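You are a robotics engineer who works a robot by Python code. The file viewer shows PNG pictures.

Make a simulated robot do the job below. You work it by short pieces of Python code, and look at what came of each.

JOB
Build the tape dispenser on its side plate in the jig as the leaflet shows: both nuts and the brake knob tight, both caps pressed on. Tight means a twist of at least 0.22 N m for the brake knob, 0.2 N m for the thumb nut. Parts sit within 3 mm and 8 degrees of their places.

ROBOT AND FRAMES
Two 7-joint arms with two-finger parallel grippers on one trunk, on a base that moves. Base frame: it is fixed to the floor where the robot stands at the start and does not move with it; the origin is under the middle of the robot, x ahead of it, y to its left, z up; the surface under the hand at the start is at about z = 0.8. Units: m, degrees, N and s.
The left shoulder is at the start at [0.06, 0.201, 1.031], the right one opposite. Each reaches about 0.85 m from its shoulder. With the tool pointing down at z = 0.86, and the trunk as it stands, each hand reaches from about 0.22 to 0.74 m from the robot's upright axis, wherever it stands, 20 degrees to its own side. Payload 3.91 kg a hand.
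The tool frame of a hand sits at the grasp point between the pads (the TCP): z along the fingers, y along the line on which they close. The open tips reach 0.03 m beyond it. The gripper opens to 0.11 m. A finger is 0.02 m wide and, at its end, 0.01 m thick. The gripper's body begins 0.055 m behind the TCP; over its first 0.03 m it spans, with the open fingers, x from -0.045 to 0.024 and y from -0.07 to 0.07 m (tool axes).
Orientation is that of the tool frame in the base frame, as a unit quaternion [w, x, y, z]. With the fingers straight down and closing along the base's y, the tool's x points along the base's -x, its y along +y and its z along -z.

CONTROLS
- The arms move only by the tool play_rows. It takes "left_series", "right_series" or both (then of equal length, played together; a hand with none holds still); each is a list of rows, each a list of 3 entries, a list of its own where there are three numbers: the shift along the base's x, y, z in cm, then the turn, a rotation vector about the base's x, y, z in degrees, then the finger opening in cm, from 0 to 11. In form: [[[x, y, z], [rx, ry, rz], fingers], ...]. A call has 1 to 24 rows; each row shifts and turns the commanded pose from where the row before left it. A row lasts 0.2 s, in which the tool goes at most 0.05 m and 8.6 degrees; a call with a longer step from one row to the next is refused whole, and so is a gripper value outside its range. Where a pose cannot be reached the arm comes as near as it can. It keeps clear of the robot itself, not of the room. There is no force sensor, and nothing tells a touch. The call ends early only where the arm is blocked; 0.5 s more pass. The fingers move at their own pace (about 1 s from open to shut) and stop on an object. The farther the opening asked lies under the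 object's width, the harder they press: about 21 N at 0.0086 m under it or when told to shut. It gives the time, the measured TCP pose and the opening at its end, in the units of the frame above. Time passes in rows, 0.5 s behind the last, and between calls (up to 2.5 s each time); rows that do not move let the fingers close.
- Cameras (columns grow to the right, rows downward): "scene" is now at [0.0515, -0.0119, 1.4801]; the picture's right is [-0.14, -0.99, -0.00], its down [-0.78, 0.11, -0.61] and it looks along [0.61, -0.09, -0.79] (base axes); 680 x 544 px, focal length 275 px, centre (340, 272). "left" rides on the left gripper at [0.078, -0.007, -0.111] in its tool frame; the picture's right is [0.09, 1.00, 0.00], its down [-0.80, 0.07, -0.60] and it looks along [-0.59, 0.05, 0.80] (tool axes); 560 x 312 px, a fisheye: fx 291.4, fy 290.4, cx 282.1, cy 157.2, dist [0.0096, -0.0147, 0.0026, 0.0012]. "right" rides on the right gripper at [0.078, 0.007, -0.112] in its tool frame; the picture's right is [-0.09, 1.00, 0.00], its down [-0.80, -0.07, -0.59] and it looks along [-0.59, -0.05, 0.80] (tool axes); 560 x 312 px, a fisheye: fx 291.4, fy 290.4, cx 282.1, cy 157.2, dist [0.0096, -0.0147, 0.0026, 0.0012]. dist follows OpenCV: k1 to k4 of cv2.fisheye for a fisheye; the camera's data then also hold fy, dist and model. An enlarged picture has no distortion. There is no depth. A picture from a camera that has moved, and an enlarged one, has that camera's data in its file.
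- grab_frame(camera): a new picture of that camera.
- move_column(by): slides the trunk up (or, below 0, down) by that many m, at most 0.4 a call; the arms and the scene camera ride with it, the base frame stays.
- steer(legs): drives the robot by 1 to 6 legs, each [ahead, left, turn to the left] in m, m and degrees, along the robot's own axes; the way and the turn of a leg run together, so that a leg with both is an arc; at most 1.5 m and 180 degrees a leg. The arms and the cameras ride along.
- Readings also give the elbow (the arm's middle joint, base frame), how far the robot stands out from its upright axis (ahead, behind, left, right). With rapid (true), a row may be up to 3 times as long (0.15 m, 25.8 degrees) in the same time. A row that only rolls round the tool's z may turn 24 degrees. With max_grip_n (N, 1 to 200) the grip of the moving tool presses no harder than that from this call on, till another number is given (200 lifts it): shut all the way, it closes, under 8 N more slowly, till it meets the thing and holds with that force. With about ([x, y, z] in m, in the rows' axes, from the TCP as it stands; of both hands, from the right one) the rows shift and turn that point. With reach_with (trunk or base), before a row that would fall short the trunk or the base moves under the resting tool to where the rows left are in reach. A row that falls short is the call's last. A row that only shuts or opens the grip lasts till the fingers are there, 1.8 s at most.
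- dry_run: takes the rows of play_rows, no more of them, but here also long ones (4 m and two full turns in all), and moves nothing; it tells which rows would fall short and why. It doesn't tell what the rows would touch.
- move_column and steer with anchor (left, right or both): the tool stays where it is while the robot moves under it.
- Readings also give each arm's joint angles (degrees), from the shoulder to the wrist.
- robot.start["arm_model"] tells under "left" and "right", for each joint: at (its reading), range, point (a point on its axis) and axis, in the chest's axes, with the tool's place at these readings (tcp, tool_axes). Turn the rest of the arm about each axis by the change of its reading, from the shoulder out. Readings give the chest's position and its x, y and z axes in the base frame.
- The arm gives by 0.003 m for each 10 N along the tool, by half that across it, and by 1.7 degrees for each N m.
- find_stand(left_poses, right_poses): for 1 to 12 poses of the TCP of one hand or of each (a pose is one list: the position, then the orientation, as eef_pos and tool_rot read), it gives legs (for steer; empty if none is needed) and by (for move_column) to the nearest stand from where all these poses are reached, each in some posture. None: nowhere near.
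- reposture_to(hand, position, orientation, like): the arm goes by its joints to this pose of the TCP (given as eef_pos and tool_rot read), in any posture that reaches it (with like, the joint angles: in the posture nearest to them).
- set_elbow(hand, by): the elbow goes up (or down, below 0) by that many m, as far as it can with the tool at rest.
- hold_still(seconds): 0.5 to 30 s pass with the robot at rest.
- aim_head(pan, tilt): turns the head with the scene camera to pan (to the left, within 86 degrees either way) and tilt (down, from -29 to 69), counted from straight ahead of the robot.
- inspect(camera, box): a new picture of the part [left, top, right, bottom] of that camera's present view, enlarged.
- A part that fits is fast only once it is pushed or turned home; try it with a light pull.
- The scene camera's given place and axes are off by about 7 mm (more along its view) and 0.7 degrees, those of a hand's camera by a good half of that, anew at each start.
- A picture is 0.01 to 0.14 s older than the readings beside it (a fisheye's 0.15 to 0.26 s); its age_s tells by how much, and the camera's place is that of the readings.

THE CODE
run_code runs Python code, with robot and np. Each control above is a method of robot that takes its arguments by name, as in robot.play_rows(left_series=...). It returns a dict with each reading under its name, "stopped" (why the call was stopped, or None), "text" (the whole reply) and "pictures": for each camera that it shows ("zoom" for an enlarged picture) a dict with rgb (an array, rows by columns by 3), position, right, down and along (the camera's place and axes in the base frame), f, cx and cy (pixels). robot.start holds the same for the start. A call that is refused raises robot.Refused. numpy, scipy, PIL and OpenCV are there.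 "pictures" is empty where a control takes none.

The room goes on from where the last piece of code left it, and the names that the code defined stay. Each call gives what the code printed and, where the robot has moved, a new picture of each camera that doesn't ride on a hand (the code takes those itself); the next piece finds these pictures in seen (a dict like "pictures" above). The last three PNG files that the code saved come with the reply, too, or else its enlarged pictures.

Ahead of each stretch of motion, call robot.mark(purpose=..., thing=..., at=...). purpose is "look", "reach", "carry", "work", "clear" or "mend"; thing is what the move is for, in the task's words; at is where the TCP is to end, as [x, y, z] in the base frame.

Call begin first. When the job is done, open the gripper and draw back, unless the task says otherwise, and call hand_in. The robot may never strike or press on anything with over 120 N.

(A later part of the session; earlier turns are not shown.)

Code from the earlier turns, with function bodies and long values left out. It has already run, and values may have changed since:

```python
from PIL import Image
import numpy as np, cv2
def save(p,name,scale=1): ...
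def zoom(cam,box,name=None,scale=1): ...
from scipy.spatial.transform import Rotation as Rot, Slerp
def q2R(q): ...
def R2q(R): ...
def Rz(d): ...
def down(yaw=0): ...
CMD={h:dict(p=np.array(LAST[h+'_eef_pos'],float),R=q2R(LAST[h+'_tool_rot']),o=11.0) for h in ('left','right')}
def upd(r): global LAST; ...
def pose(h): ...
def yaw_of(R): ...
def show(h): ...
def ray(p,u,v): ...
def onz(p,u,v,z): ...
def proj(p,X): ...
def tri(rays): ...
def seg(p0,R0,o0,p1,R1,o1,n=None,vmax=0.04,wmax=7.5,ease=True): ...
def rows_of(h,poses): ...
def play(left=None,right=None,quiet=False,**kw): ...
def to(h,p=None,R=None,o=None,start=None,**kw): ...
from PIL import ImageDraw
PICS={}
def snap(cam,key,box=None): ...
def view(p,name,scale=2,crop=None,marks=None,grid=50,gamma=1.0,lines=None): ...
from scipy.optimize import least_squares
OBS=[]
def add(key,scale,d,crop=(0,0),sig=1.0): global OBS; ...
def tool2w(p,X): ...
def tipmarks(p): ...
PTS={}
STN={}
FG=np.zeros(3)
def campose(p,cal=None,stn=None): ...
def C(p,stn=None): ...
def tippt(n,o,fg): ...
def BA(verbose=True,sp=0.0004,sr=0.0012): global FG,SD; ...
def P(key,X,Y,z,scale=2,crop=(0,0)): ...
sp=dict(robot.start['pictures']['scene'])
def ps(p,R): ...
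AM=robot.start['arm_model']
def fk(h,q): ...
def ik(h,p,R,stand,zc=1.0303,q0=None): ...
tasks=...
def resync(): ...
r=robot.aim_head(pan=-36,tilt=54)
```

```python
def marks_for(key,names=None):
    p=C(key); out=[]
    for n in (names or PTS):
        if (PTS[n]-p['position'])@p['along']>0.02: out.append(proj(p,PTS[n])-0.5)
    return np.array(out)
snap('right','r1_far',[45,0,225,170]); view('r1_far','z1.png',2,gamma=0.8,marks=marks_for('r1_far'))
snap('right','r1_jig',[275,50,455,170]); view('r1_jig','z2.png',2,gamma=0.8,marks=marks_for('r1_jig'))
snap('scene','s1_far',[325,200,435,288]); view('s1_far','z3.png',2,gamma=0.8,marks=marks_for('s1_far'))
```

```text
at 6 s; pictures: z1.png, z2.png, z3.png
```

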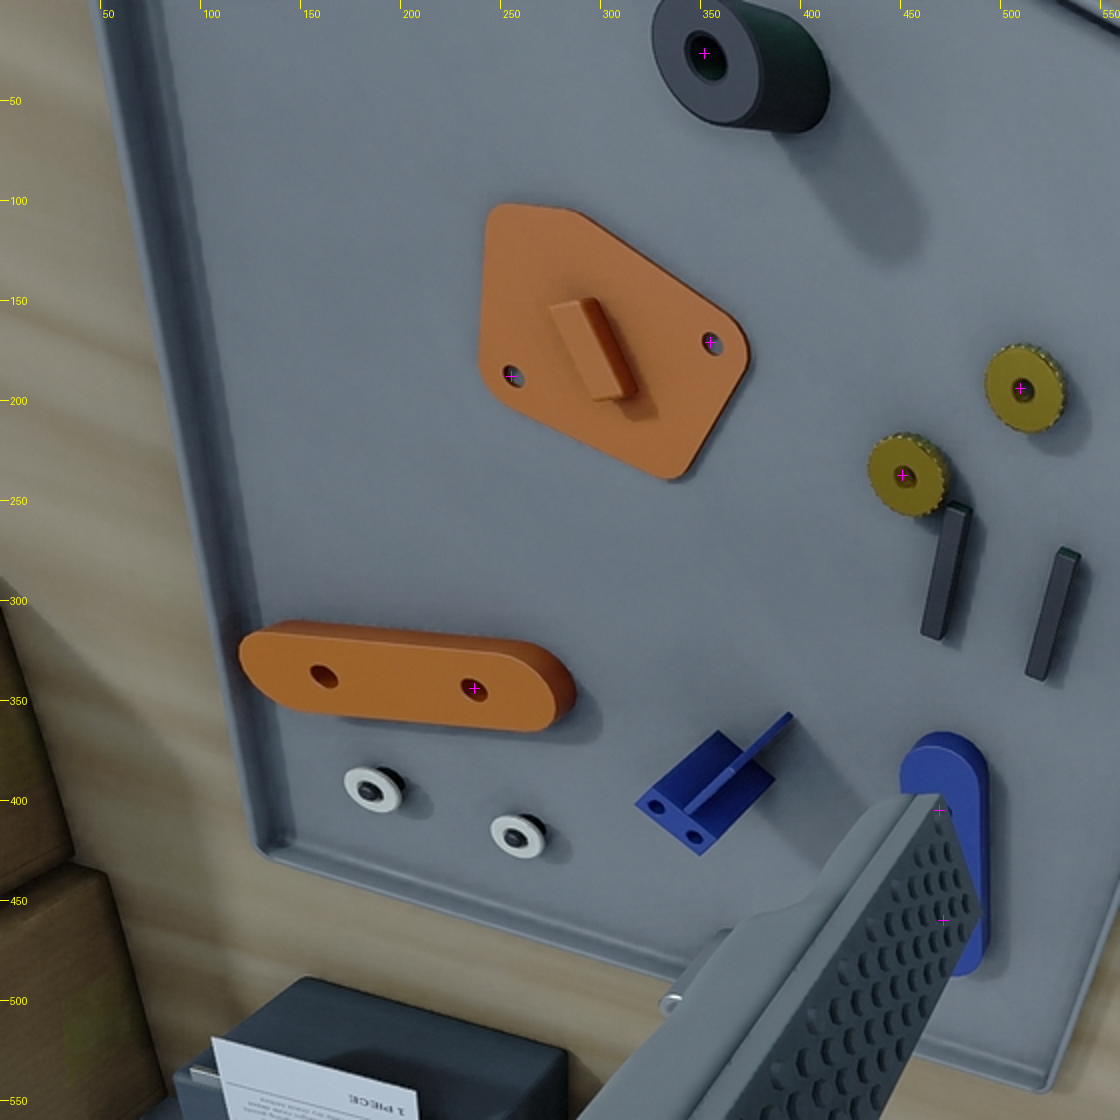

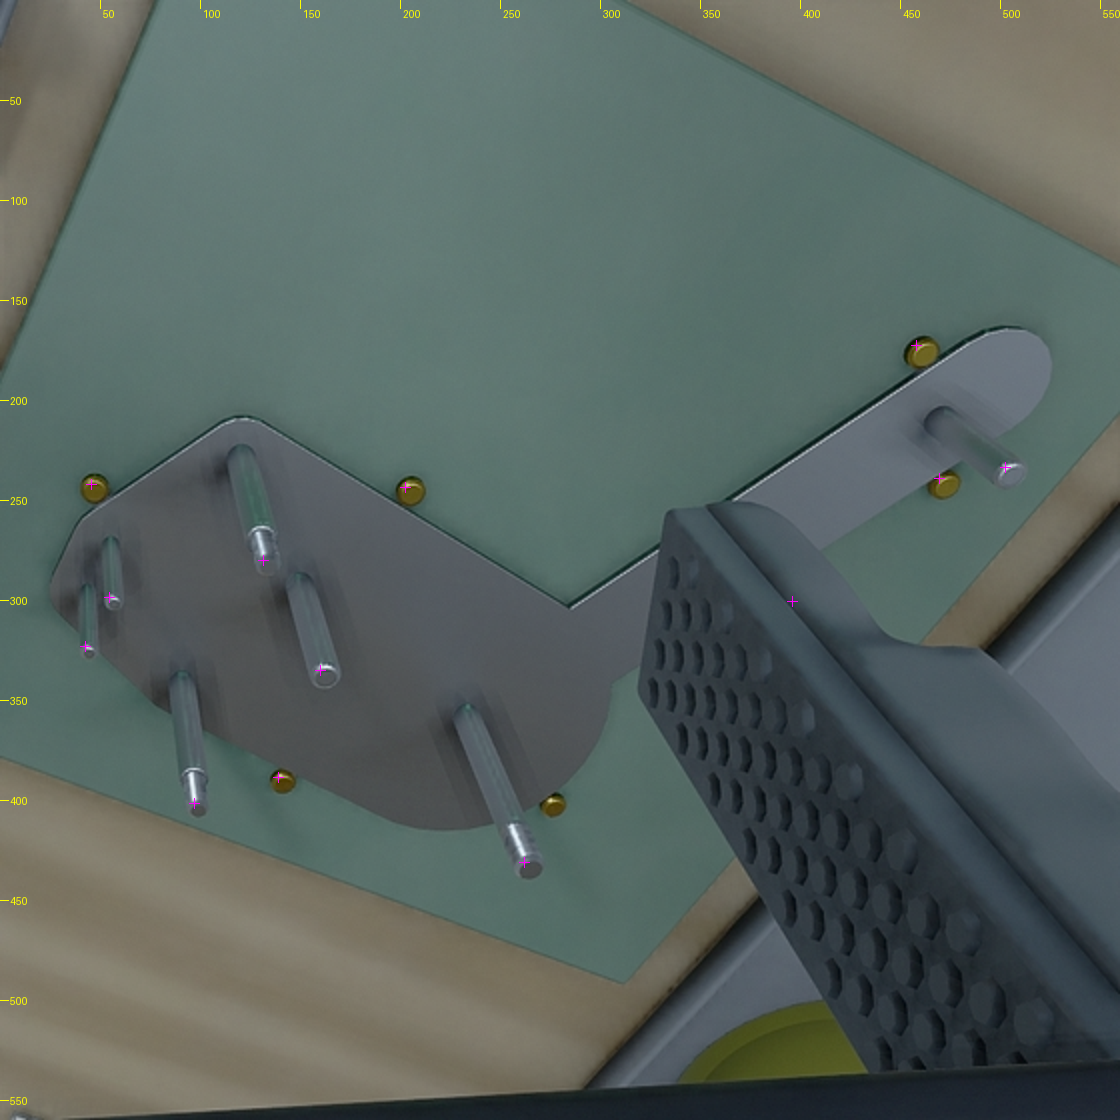

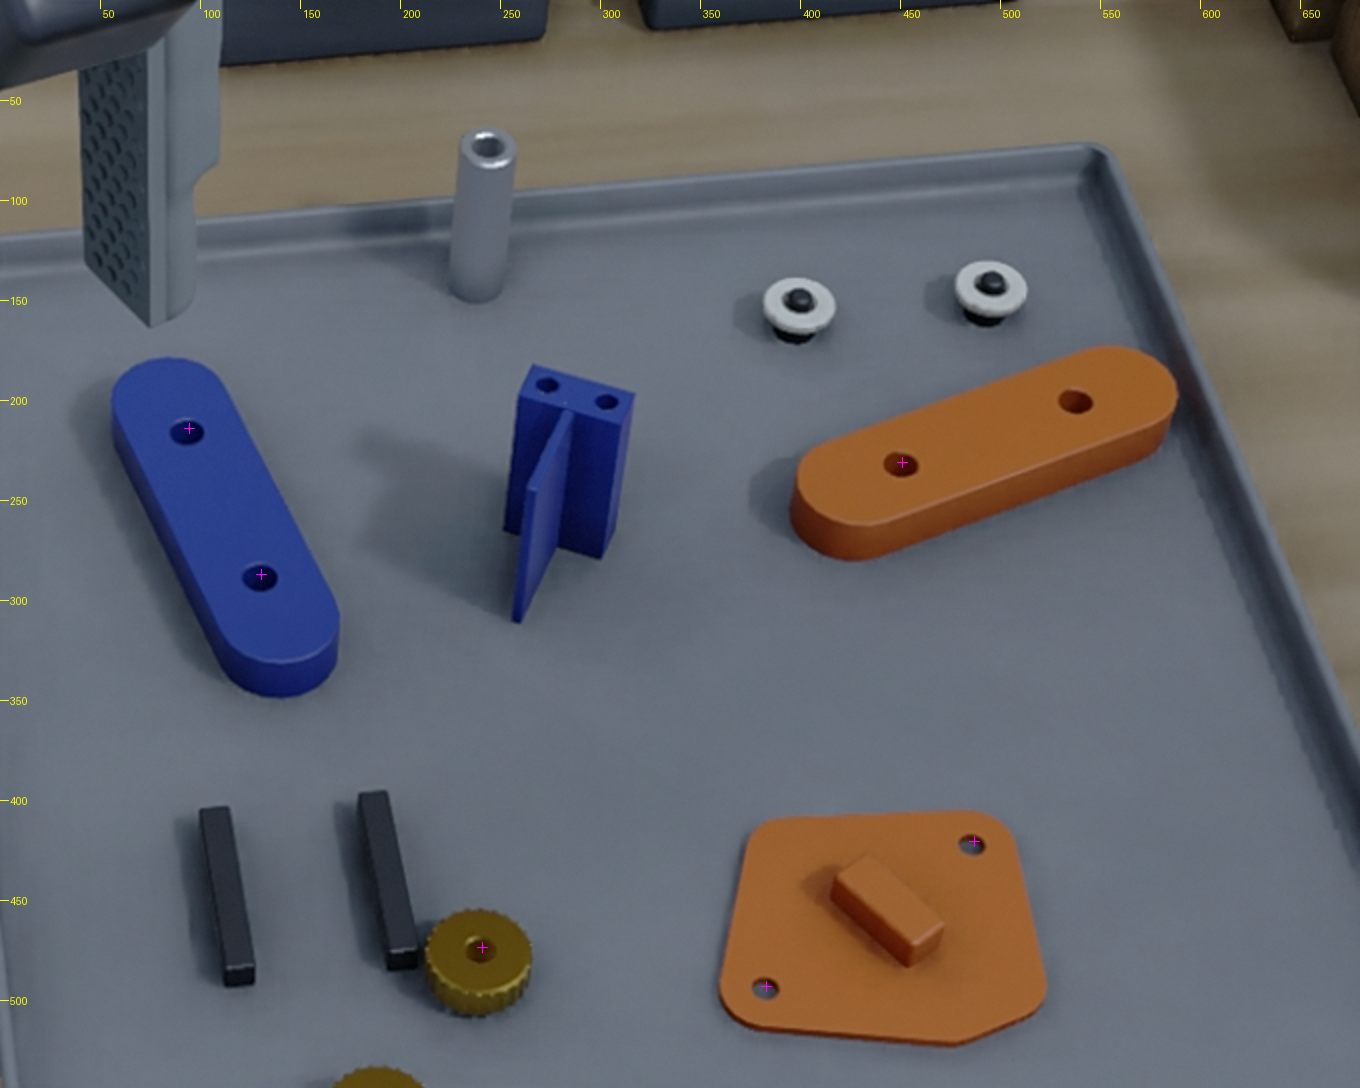

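```python
add('r1_far',2,dict(RO=(706,56),C1=(712,343),C2=(513,376),NU1=(1023,390),NU2=(905,476),OR1=(474,690),OR2=(324,676),W1=(513,839),W2=(367,792),BD1=(694,836),BD2=(656,807)))
add('r1_jig',2,dict(H1=(1012,474),b2=(922,353),b1=(945,485),b3=(412,492),b4=(95,489),b5=(283,782),b6=(554,805),N=(266,567),M=(325,676),F=(199,809),AX=(530,869),P1=(114,603),P2=(89,653)))
add('s1_far',2,dict(BL2=(187,432),BL1=(260,577),OR1=(901,464),OR2=(1076,401),C1=(765,988),C2=(972,844),NU2=(481,949),BD1=(547,385),BD2=(607,402),T2=(488,147),W1=(802,295),W2=(994,278)))
add('l0_R',2,dict(OR2=(108,462),T2=(481,651),W1=(333,545),W2=(215,542),BD1=(352,511),BD2=(307,495)))
_BA=BA
def BA(verbose=True): return _BA(verbose,sp=0.0007,sr=0.0025)
BA()
from scipy.ndimage import map_coordinates, gaussian_filter
def sample(p,X):
    uv=proj(p,X.reshape(-1,3)).reshape(-1,2)-0.5; a=np.asarray(p['rgb']).astype(float)
    return np.stack([map_coordinates(a[...,k],[uv[:,1],uv[:,0]],order=1,cval=0) for k in range(3)],-1).reshape(X.shape[:-1]+(3,))
def ortho(key,c,half,name,yaw=0,px=900,circles=(),gamma=0.8,tick=0.01,p=None):
    """top view of the plane z=c[2]; up = +x (turned by yaw), left = +y"""
    p=C(key) if p is None else p; c=np.array(c,float); s=(np.arange(px)+.5-px/2)*2*half/px
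    ex=Rz(yaw).apply([1,0,0]); ey=Rz(yaw).apply([0,1,0])
    X=c+(-s)[:,None,None]*ex+(-s)[None,:,None]*ey
    im=Image.fromarray((255*(sample(p,X)/255)**gamma).astype(np.uint8)); d=ImageDraw.Draw(im); k=px/2/half
    for t in np.arange(-int(half/tick),int(half/tick)+1)*tick:
        q=px/2-t*k; d.line([(q,0),(q,8)],fill=(255,255,0)); d.text((q+2,8),'%g'%round(t*1000,1),fill=(255,255,0)); d.line([(0,q),(8,q)],fill=(255,255,0)); d.text((10,q-5),'%g'%round(t*1000,1),fill=(255,255,0))
    for (cc,r) in circles:
        e=np.array([cc[0],cc[1],c[2]])-c; u,v=px/2-e@ey*k,px/2-e@ex*k
        for a in np.arange(0,360,10): 
            x_,y_=u+r*k*np.cos(np.radians(a)),v+r*k*np.sin(np.radians(a)); d.ellipse([x_-1,y_-1,x_+1,y_+1],fill=(0,255,0))
        d.line([(u-5,v),(u+5,v)],fill=(255,0,255)); d.line([(u,v-5),(u,v+5)],fill=(255,0,255))
    if name: im.save(name)
    return im
def ang(v): return float(np.degrees(np.arctan2(v[1],v[0])))
oc=(PTS['OR1']+PTS['OR2'])/2; oy=ang(PTS['OR2']-PTS['OR1']); print(oc,oy,np.linalg.norm(PTS['OR2']-PTS['OR1']),np.linalg.norm(PTS['H2']-PTS['H1']),ang(PTS['H2']-PTS['H1']))
ortho('r1_far',oc,0.075,'z1.png',yaw=oy,circles=[(PTS['OR1'],.0045),(PTS['OR2'],.0045)])
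bc=(PTS['BL1']+PTS['BL2'])/2; by=ang(PTS['BL2']-PTS['BL1'])
ortho('s1_far',bc,0.075,'z2.png',yaw=by,circles=[(PTS['BL1'],.0045),(PTS['BL2'],.0045)])
```

```text
rms 0.4 big [('l1_fb', 'tip:left:-+', [-1.7, -8.8])]
scene rot deg [ 0.47 -0.32 -0.46] t mm [-1.9 -5.  -5.3] sd [0.22 0.16 0.12] [1.6 2.  1. ]
left rot deg [-0.07  0.01  0.04] t mm [ 3.8  1.  -0.6] sd [0.24 0.15 0.09] [0.5 0.7 0.8]
right rot deg [ 0.25 -0.66 -0.14] t mm [-0.8  1.6 10.5] sd [0.21 0.15 0.07] [0.5 0.6 0.8]
FG [-0.26  0.75  0.02]
AX [ 0.5933 -0.0181  0.8939] [1.  0.5 1.3]
BD1 [ 0.7139 -0.3709  0.8581] [1.8 1.3 2. ]
BD2 [ 0.7071 -0.3854  0.8573] [1.8 1.3 2. ]
BL1 [ 0.6887 -0.2946  0.8204] [1.6 1.1 1.9]
BL2 [ 0.7422 -0.2807  0.8205] [1.8 1.2 2.1]
C1 [ 0.5558 -0.4032  0.8086] [1.4 1.2 1.8]
C2 [ 0.594  -0.4632  0.8088] [1.6 1.5 2. ]
CA1 [ 0.4623 -0.4963  0.8189] [ 4.8  7.4 10.4]
CA2 [ 0.4546 -0.5347  0.8198] [4.3 7.5 9.3]
F [ 0.6194 -0.1013  0.8836] [1.1 0.5 1.4]
H1 [0.463  0.0442 0.8536] [0.9 0.4 1.2]
H2 [0.5139 0.0216 0.8536] [1.  0.4 1.3]
HUB [0.5886 0.3348 0.8617] [1.5 0.8 1.6]
KN [0.4046 0.1959 0.8202] [1.  0.5 1.3]
M [ 0.5771 -0.0859  0.8688] [1.  0.5 1.3]
N [ 0.5512 -0.1195  0.8831] [1.  0.5 1.2]
NU1 [ 0.524  -0.3046  0.8182] [1.3 0.9 1.6]
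NU2 [ 0.5672 -0.3347  0.8178] [1.4 1.  1.7]
OR1 [ 0.7121 -0.4694  0.8207] [2.  1.7 2.2]
OR2 [ 0.7305 -0.5218  0.8207] [2.1 2.  2.4]
P1 [ 0.5885 -0.1406  0.8523] [1.1 0.6 1.4]
P2 [ 0.6045 -0.1401  0.8523] [1.1 0.6 1.4]
PEG [0.433  0.1808 0.8171] [1.  0.5 1.3]
RED [0.4319 0.2509 0.8176] [1.1 0.6 1.5]
RO [ 0.4753 -0.3935  0.8512] [1.2 1.1 1.9]
SW [0.4753 0.2417 0.8056] [1.2 0.6 1.5]
T1 [ 0.4576 -0.2526  0.8567] [1.4 0.7 2.5]
T2 [ 0.8062 -0.3694  0.8568] [2.3 1.5 2.4]
W1 [ 0.7797 -0.4567  0.8187] [2.3 1.8 2.5]
W2 [ 0.7807 -0.5113  0.8195] [2.3 2.  2.5]
WH [0.4309 0.3209 0.8171] [1.1 0.7 1.6]
b1 [0.4765 0.0599 0.8144] [1.1 0.5 1.4]
b2 [0.4513 0.0277 0.8146] [1.  0.4 1.3]
b3 [ 0.5401 -0.0719  0.8148] [1.1 0.5 1.4]
b4 [ 0.5759 -0.1516  0.8153] [1.4 0.6 1.8]
b5 [ 0.6385 -0.0556  0.8147] [1.3 0.6 1.6]
b6 [0.6095 0.0264 0.8149] [1.4 0.7 1.8]
[ 0.7212941  -0.49557448  0.8207136 ] -70.6002946516273 0.05559641715790058 0.05572372046528569 -23.99856229770361
at 6 s; pictures: z1.png, z2.png
```

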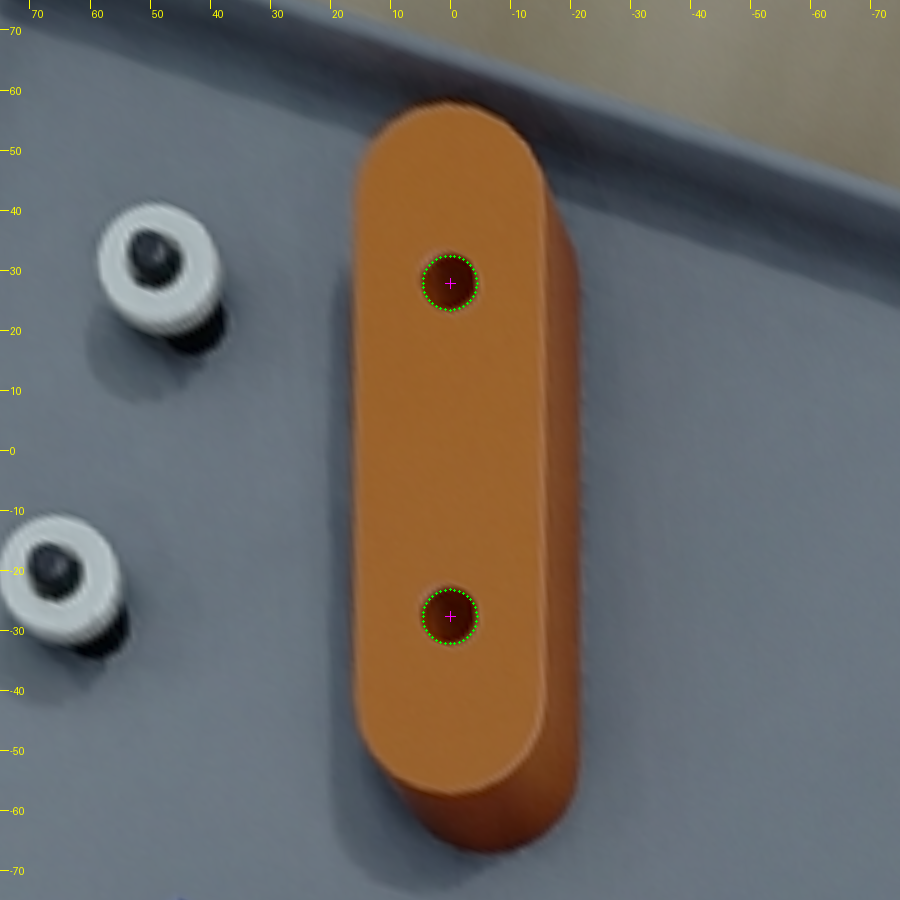

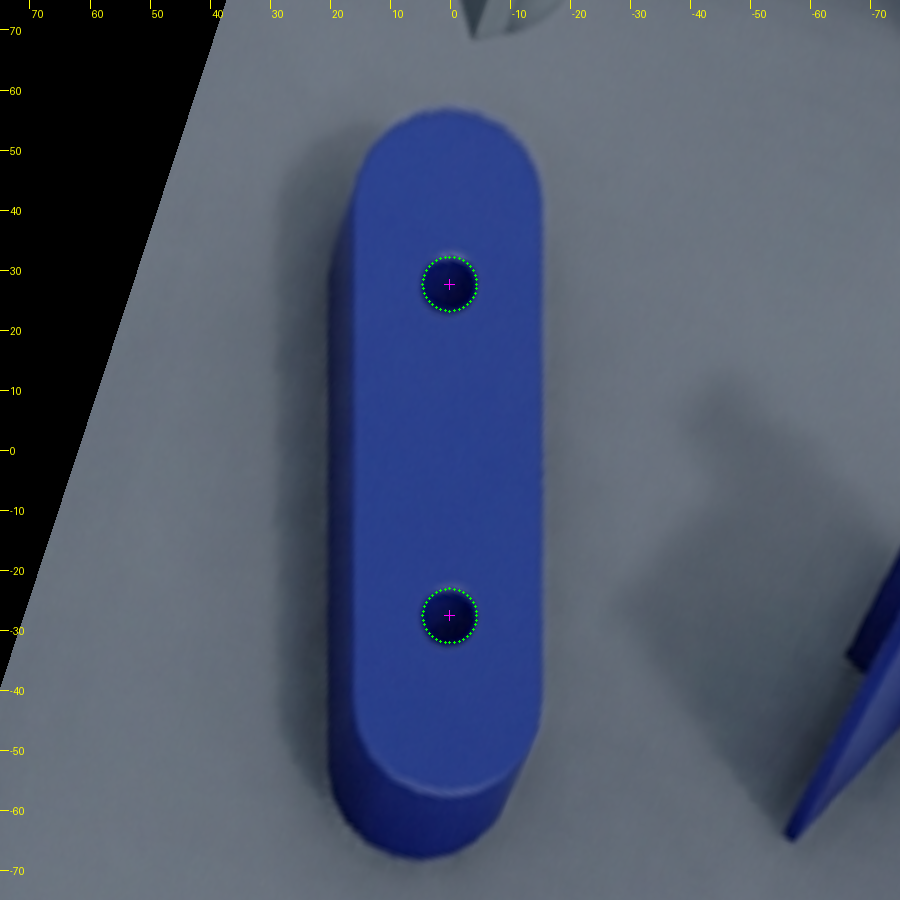

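```python
def box_for(h,pts,margin=6):
    """box in the present (fisheye) view that holds these points"""
    p=C(snap(h,'_tmp'),stn=np.zeros(6)); uv=proj(p,np.array(pts)).reshape(-1,2); H,W=p['rgb'].shape[:2]
    lo=uv.min(0)-margin; hi=uv.max(0)+margin
    return [max(0,lo[0]),max(0,lo[1]),min(W,hi[0]),min(H,hi[1])]
def look(h,key,c,r,margin=4):
    c=np.atleast_2d(np.array(c,float)); pts=[q+d for q in c for d in r*np.vstack([np.eye(3)[:2],-np.eye(3)[:2]])]
    return snap(h,key,box_for(h,pts,margin))
robot.mark(purpose='reach',thing='orange grip half',at=[oc[0],oc[1],0.838])
r=play(right=to('right',[oc[0],oc[1],0.872],down(oy),4.8))
view(snap('right','r2'),'z1.png',2)
look('right','r2_or',[PTS['OR1'],PTS['OR2']],0.02); view('r2_or','z2.png',2,gamma=0.8,marks=marks_for('r2_or'))
```

```text
right pos [ 0.7207 -0.4985  0.8731] cmd-diff mm [-0.6 -2.9  1.1] yaw -70.5 z [-0.     0.003 -1.   ] rotdiff [0.16 0.03 0.14] open 0.0484 J [35.1, 39.4, -15.4, 67.0, -4.6, 60.2, 56.5] t 10.4
at 10 s; pictures: scene, z1.png, z2.png
```

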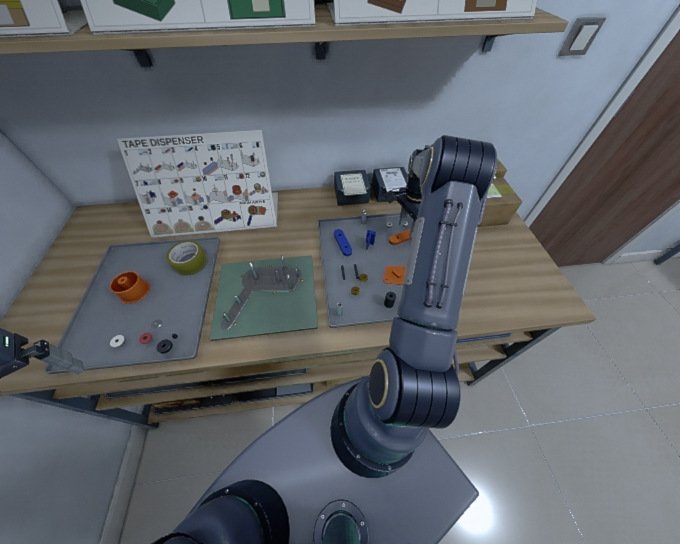

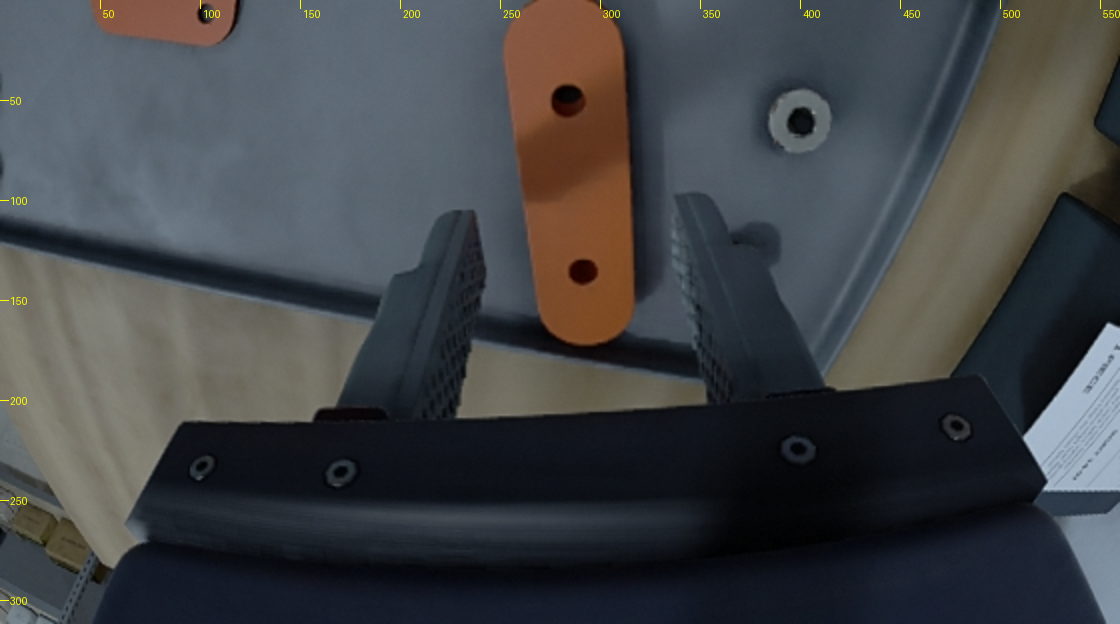

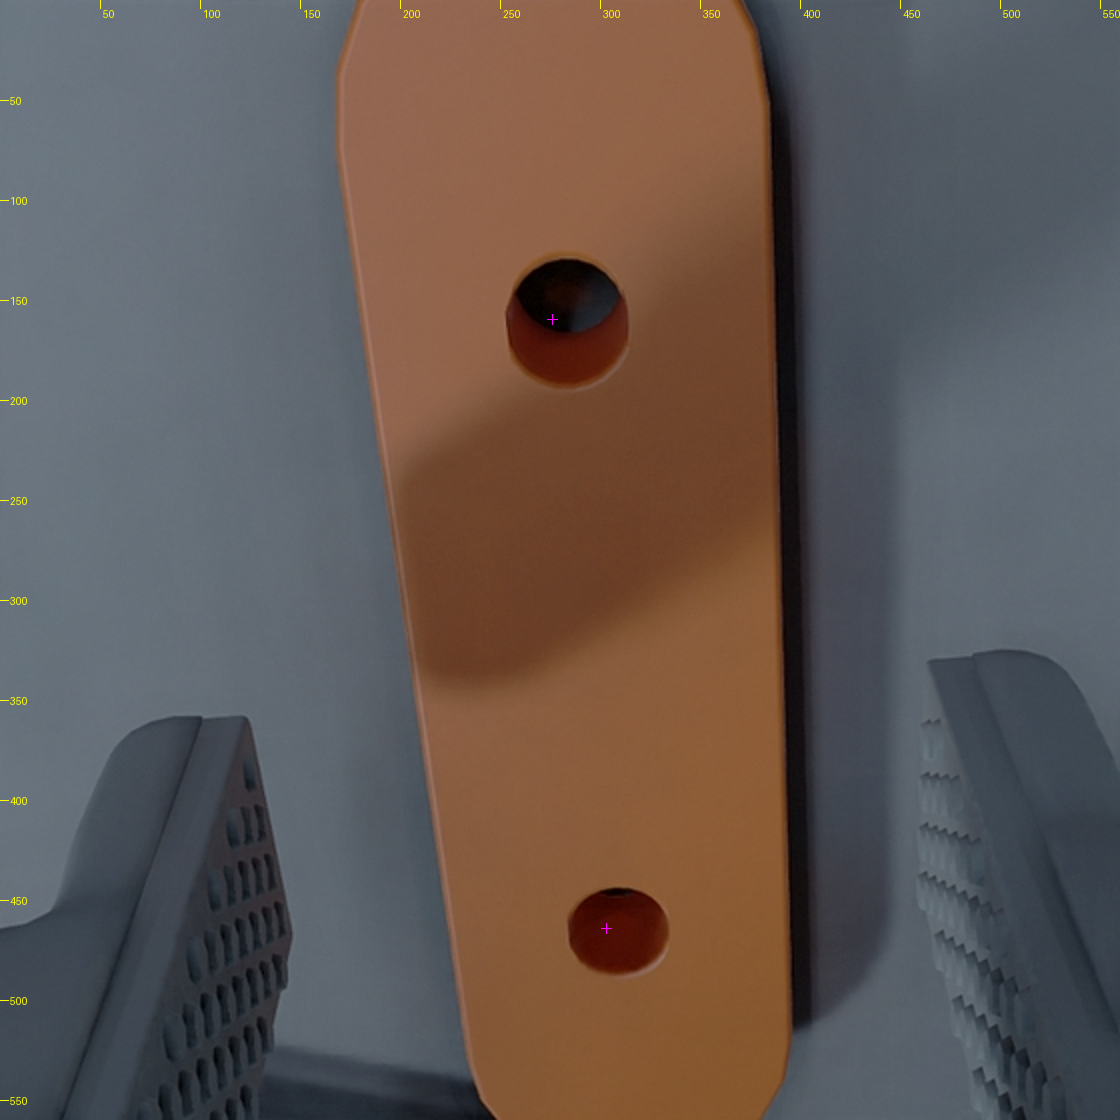

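```python
def fitc(key,c,r,w=0.0012,pol=0,arcs=None,name=None,p=None,rfix=False,n=72,iters=3,chan=None,sig=1.0,verbose=True):
    """fit a level circle near centre c, radius r; pol +1: brighter outside; arcs: (from,to) degrees, 0 = toward the camera"""
    p=C(key) if p is None else p; c=np.array(c,float)
    a0=np.arctan2(*(np.array(p['position'])-c)[1::-1]); an=np.arange(n)*360/n
    if arcs: an=np.array([a for a in an if any((a-lo)%360<=(hi-lo) for lo,hi in arcs)])
    D=np.stack([np.cos(a0+np.radians(an)),np.sin(a0+np.radians(an)),0*an],1)
    pxm=np.linalg.norm(c-p['position'])/p['f']
    for it in range(iters):
        ww=w if it==0 else max(w/(1.6**it),2.5*pxm); s=np.linspace(-ww,ww,61)
        Dt=np.stack([-D[:,1],D[:,0],0*an],1); I=0
        for t in (-1,0,1): I=I+sample(p,c+(r+s)[None,:,None]*D[:,None,:]+Dt[:,None,:]*t*pxm)
        I=np.log(I/3+12); I=gaussian_filter(I,(0,max(1,0.7*pxm/(s[1]-s[0])),0),mode='nearest'); G=np.gradient(I,axis=1)
        g=np.linalg.norm(G,axis=2) if pol==0 else pol*(G.mean(2) if chan is None else G@np.array(chan,float))
        j=g[:,2:-2].argmax(1)+2; wt=g[np.arange(len(j)),j]; ok=(wt>0.25*np.median(wt))
        E=(c+(r+s[j])[:,None]*D)[ok,:2]
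        f=lambda x:(np.linalg.norm(E-x[:2],axis=1)-(r if rfix else x[2]))*1000
        so=least_squares(f,[c[0],c[1],r],loss='cauchy',f_scale=max(0.08,0.5*pxm*1000),x_scale=1e-3); c[:2]=so.x[:2]
        if not rfix: r=so.x[2]
    mad=np.median(np.abs(so.fun))
    if verbose: print('fit',name or key,c.round(5),'d %.2f mad %.3f n %d'%(2000*r,mad,ok.sum()))
    if name:
        global OBS
        u,v=proj(p,c); OBS=[o for o in OBS if not(o[0]==key and o[1]==name)]; OBS.append((key,name,float(u),float(v),sig))
    return c,r
def montage(ims,name):
    W=sum(i.width for i in ims); H=max(i.height for i in ims); M=Image.new('RGB',(W,H)); x=0
    for i in ims: M.paste(i,(x,0)); x+=i.width
    M.save(name)
def intool(key,X,stn=True):
    """world point (as seen by this picture's corrected camera) -> tool frame"""
    p=PICS[key]; s=STN.get((p['cam'],p['t']),np.zeros(6)); S=Rot.from_rotvec(s[:3])
    return (S*p['tR']).inv().apply(np.array(X)-p['tp']-s[3:])
def tool_est(key):
    p=PICS[key]; s=STN.get((p['cam'],p['t']),np.zeros(6)); return p['tp']+s[3:],Rot.from_rotvec(s[:3])*p['tR']
z=PTS['OR1'][2]
a=fitc('r2_or',P('r2_or',567,321,z),0.0046,pol=1,name='OR1'); b=fitc('r2_or',P('r2_or',618,931,z),0.0046,pol=1,name='OR2')
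add('r2_or',2,{'tip:right:+-':(246,717),'tip:right:--':(293,937),'tip:right:++':(928,660)},sig=1.5)
look('right','r2_w1',PTS['W1'],0.016); look('right','r2_c2',PTS['C2'],0.012)
c=fitc('r2_c2',PTS['C2'],0.0036,w=0.002,name='C2')
w=fitc('r2_w1',PTS['W1']-[0,0,0.005],0.01,w=0.003,pol=-1)
montage([ortho('r2_or',a[0],0.008,None,px=400,circles=[a],tick=.002),ortho('r2_or',b[0],0.008,None,px=400,circles=[b],tick=.002),ortho('r2_c2',c[0],0.008,None,px=400,circles=[c],tick=.002)],'z1.png')
view('r2_w1','z2.png',1.5,gamma=0.8,marks=marks_for('r2_w1'))
OBS=[o for o in OBS if not(o[0]=='l1_fb' and o[1]=='tip:left:-+')]
BA(['OR1','OR2','H1','H2'])
print(intool('r2_or',PTS['OR1']).round(4),intool('r2_or',PTS['OR2']).round(4),tool_est('r2_or')[0],CMD['right']['p'])
```

```text
fit OR1 [ 0.71325 -0.46939  0.82068] d 9.46 mad 0.030 n 72
fit OR2 [ 0.73166 -0.52188  0.82068] d 9.45 mad 0.031 n 72
fit C2 [ 0.59447 -0.46283  0.80878] d 6.79 mad 0.019 n 72
fit r2_w1 [ 0.78205 -0.4566   0.81372] d 20.99 mad 0.099 n 72
rms 0.92 big [('r2_or', 'tip:right:+-', [-9.4, -0.4]), ('r2_or', 'tip:right:--', [-10.0, -1.2]), ('r2_or', 'tip:right:++', [-18.1, 0.9])]
scene rot deg [ 0.51 -0.37 -0.44] t mm [-1.3 -4.6 -5. ] sd [0.17 0.12 0.12] [1.2 1.6 0.9]
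left rot deg [-0.17  0.07  0.14] t mm [ 3.6  0.9 -0.5] sd [0.2  0.13 0.09] [0.4 0.7 0.8]
right rot deg [ 0.2  -0.52 -0.12] t mm [-1.4  1.4 10.9] sd [0.18 0.14 0.06] [0.4 0.5 0.7]
FG [-0.3   0.57  0.01]
OR1 [ 0.7131 -0.4695  0.82  ] [0.7 0.8 1.6]
OR2 [ 0.7315 -0.522   0.8201] [0.8 1.1 1.8]
H1 [0.4635 0.0443 0.8533] [0.7 0.4 1.1]
H2 [0.5145 0.0217 0.8534] [0.8 0.4 1.2]
[0.0296 0.0025 0.0529] [-0.026   0.0024  0.0527] [ 0.72061199 -0.49837293  0.87289209] [ 0.7212941  -0.49557448  0.872     ]
at 10 s; pictures: z1.png, z2.png
```

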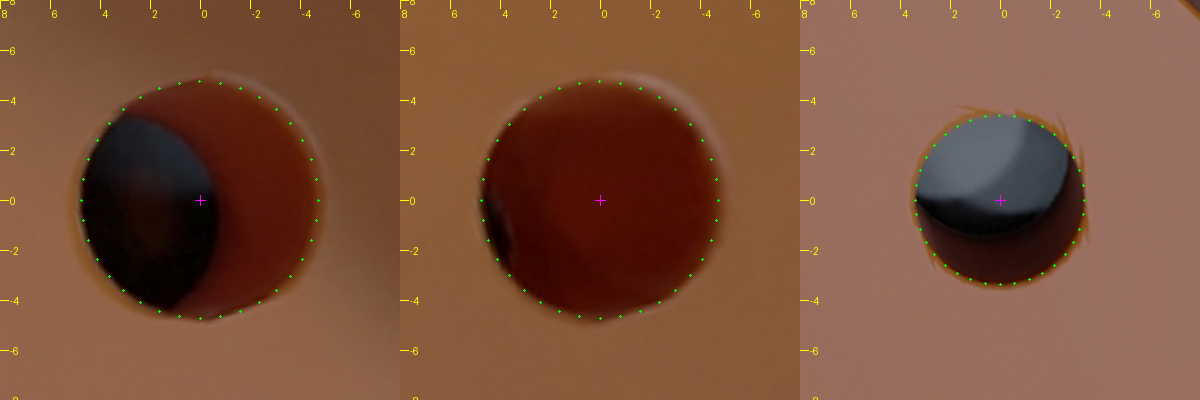

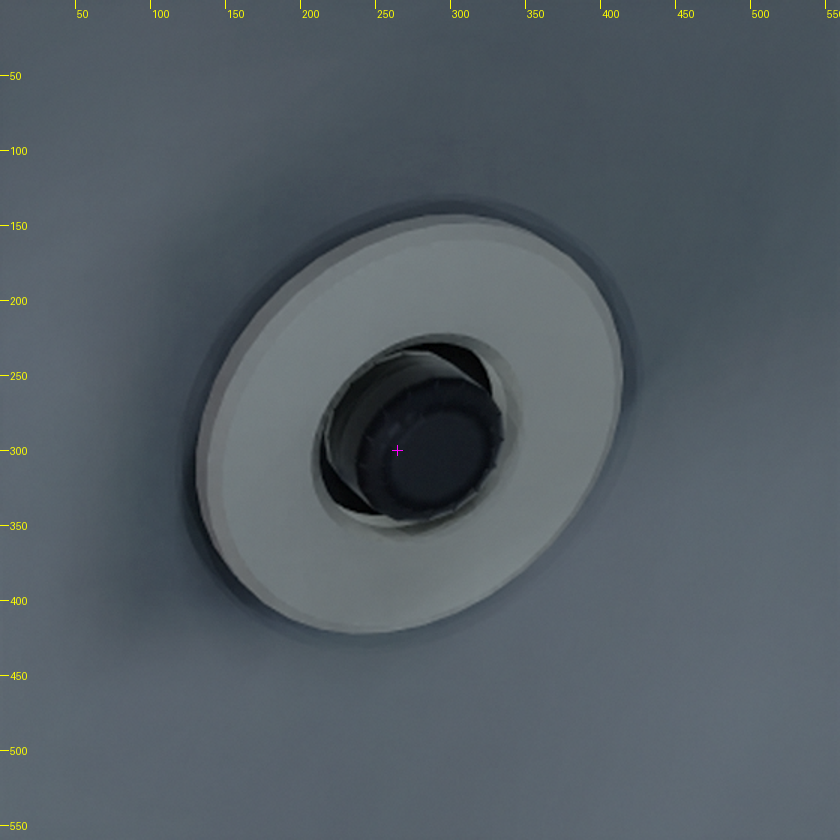

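```python
def tool_pt(key,u,v,axis,val):
    p=C(key); o,d=ray(p,u,v); tp,tR=tool_est(key); o=tR.inv().apply(o-tp); d=tR.inv().apply(d); return o+d*(val-o[axis])/d[axis]
for o in OBS:
    if o[1].startswith('tip:right') and PICS[o[0]]['cam']=='right': print(o[0],o[1],PICS[o[0]]['open'],(tool_pt(o[0],o[2],o[3],2,0.03)*1000).round(2))
q=PICS['r2']
for (u,v) in ((473,211),(676,193)): print((tool_pt('r2',u/2,v/2,2,0.03)*1000).round(2))
for (u,v) in ((361,222),(790,190)): print((tool_pt('r0',u/2,v/2,2,0.03)*1000).round(2))
def tipmarks(key):
    p=PICS[key]; tp,tR=tool_est(key)
    return proj(C(key),tp+tR.apply(np.array([tippt('tip:x:'+s,p['open'],FG) for s in ('++','+-','-+','--')])))-0.5
snap('right','r2_f',[205,85,375,255]); view('r2_f','z1.png',2,gamma=0.6,marks=tipmarks('r2_f'))
print(robot.grab_frame(camera='right')['text'])
```

```text
r0_fa tip:right:+- 0.1102 [  9.65 -55.89  30.  ]
r0_fa tip:right:-- 0.1102 [ -9.64 -55.76  30.  ]
r0_fb tip:right:++ 0.1102 [ 9.71 55.54 30.  ]
r0_fb tip:right:-+ 0.1102 [-9.49 55.55 30.  ]
r2_or tip:right:+- 0.0484 [  9.52 -23.38  30.  ]
r2_or tip:right:-- 0.0484 [-10.06 -23.2   30.  ]
r2_or tip:right:++ 0.0484 [ 9.61 27.41 30.  ]
[  9.45 -23.8   30.  ]
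[10.09 28.06 30.  ]
[  9.88 -56.21  30.  ]
[ 9.75 55.62 30.  ]
taken
at 10 s; pictures: z1.png
```

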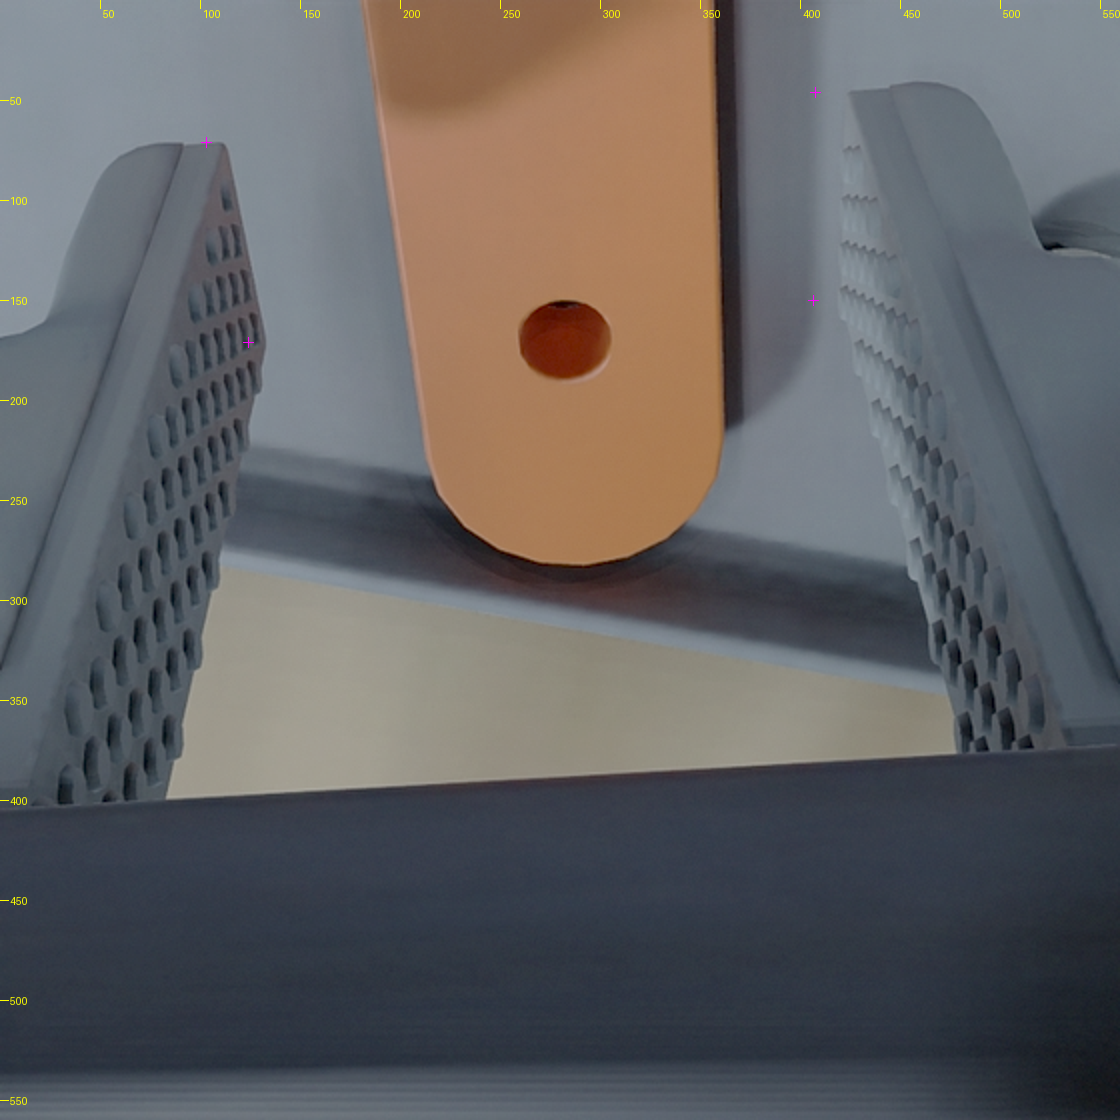

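```python
OBS=[o for o in OBS if not(o[0]=='r2_or' and o[1].startswith('tip'))]
BA(['OR1','OR2','H1','H2'])
for (u,v) in ((202,467),(341,473),(797,450),(956,427),(181,422),(985,376)): print((tool_pt('r2',(u+.5)/2,(v+.5)/2,0,0.024)*1000).round(2))
for (u,v) in ((221,397),(357,412),(739,435),(868,435)): print((tool_pt('l1',(u+.5)/2,(v+.5)/2,0,0.024)*1000).round(2))
print(intool('r2_or',PTS['OR1']).round(4),intool('r2_or',PTS['OR2']).round(4),tool_est('r2_or')[0],CMD['right']['p'])
snap('right','r2_g',[140,150,440,240]); view('r2_g','z1.png',2,gamma=0.5)
snap('scene','s2_h',[365,165,445,245]); view('s2_h','z2.png',1.5,gamma=0.7)
```

```text
rms 0.29 big []
scene rot deg [ 0.57 -0.36 -0.44] t mm [-1.5 -4.1 -5.1] sd [0.17 0.12 0.12] [1.2 1.6 0.9]
left rot deg [-0.21  0.06  0.14] t mm [ 3.7  0.8 -0.8] sd [0.2  0.13 0.09] [0.4 0.7 0.8]
right rot deg [ 0.15 -0.65 -0.14] t mm [-0.8  1.3 10.6] sd [0.17 0.13 0.06] [0.4 0.5 0.7]
FG [-0.29  0.71  0.01]
OR1 [ 0.7131 -0.4695  0.8206] [0.7 0.8 1.6]
OR2 [ 0.7315 -0.5219  0.8208] [0.8 1.1 1.8]
H1 [0.4636 0.0443 0.8536] [0.7 0.4 1.1]
H2 [0.5145 0.0216 0.8537] [0.8 0.4 1.2]
[ 24.   -44.12 -65.39]
[ 24.   -23.19 -65.42]
[ 24.    27.58 -65.42]
[ 24.    48.55 -65.49]
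[ 24.   -52.62 -57.39]
[ 24.    57.73 -57.89]
[ 24.   -45.19 -64.54]
[ 24.   -24.85 -64.3 ]
[ 24.    25.11 -64.29]
[ 24.    45.72 -64.22]
[0.0297 0.0027 0.0524] [-0.0258  0.0025  0.0521] [ 0.72053845 -0.49859861  0.87300026] [ 0.7212941  -0.49557448  0.872     ]
at 10 s; pictures: z1.png, z2.png
```

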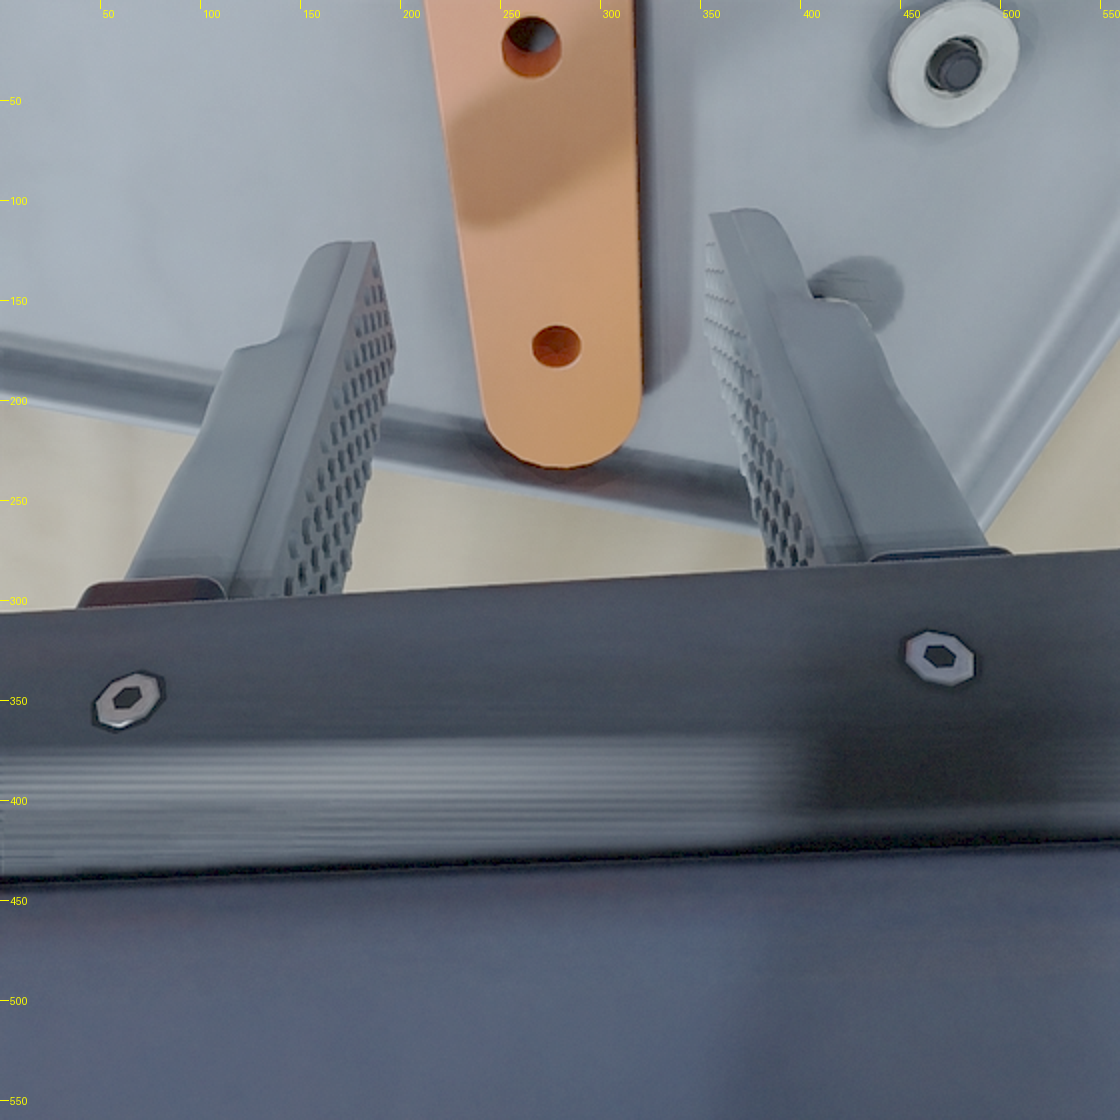

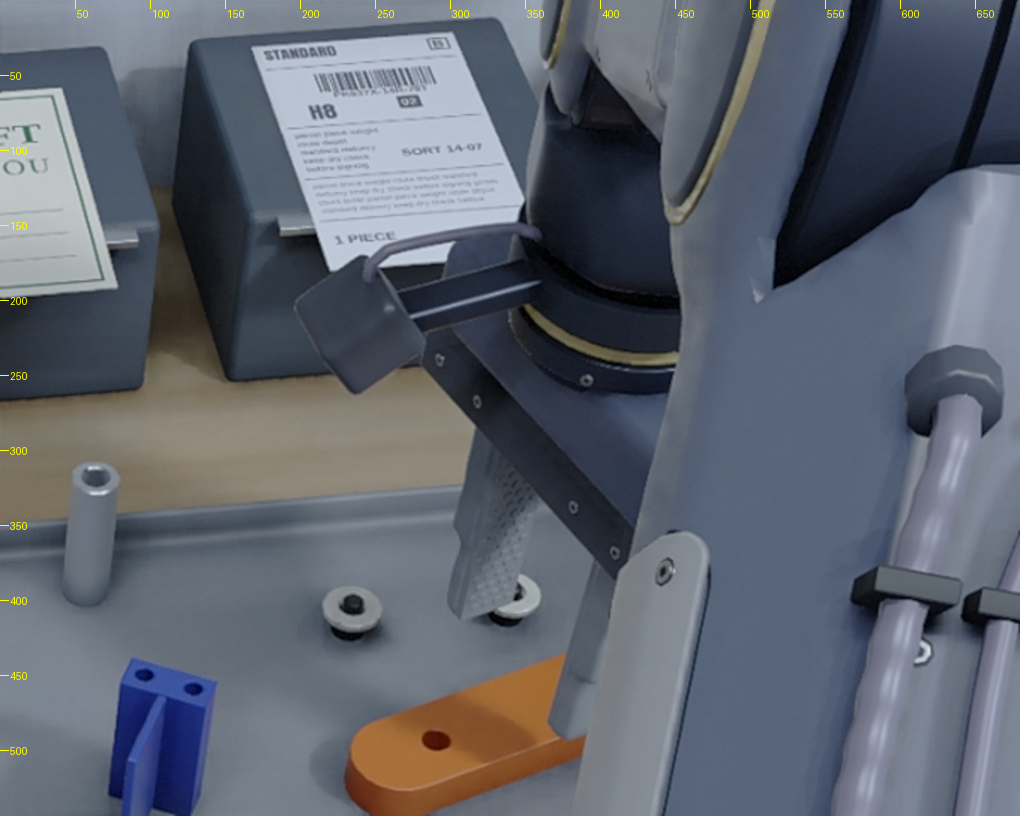

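```python
ims=[]
for h,cs in (('right',((202,467),(341,473),(797,450),(956,427))),('left',((221,397),(357,412),(739,435),(868,435)))):
    row=[]
    for i,(u,v) in enumerate(cs):
        k='%s_sc%d'%(h,i); p=snap(h,k,[u/2-24,v/2-24,u/2+24,v/2+24]); view(k,'t.png',0.6,gamma=0.55,grid=100); row.append(Image.open('t.png').copy())
        print(k,p['f'],p['cx'],p['cy'])
    montage(row,'z1.png' if h=='right' else 'z2.png')
```

```text
right_sc0 1934.3 1729.0 -343.7
right_sc1 2089.0 1160.9 -343.7
right_sc2 2089.0 -626.9 -255.9
right_sc3 1859.7 -1249.0 -173.5
left_sc0 2089.0 1709.7 -67.9
left_sc1 2089.0 1076.4 -97.7
left_sc2 2089.0 -388.5 -185.9
left_sc3 2089.0 -956.4 -222.3
at 10 s; pictures: z1.png, t.png, z2.png
```

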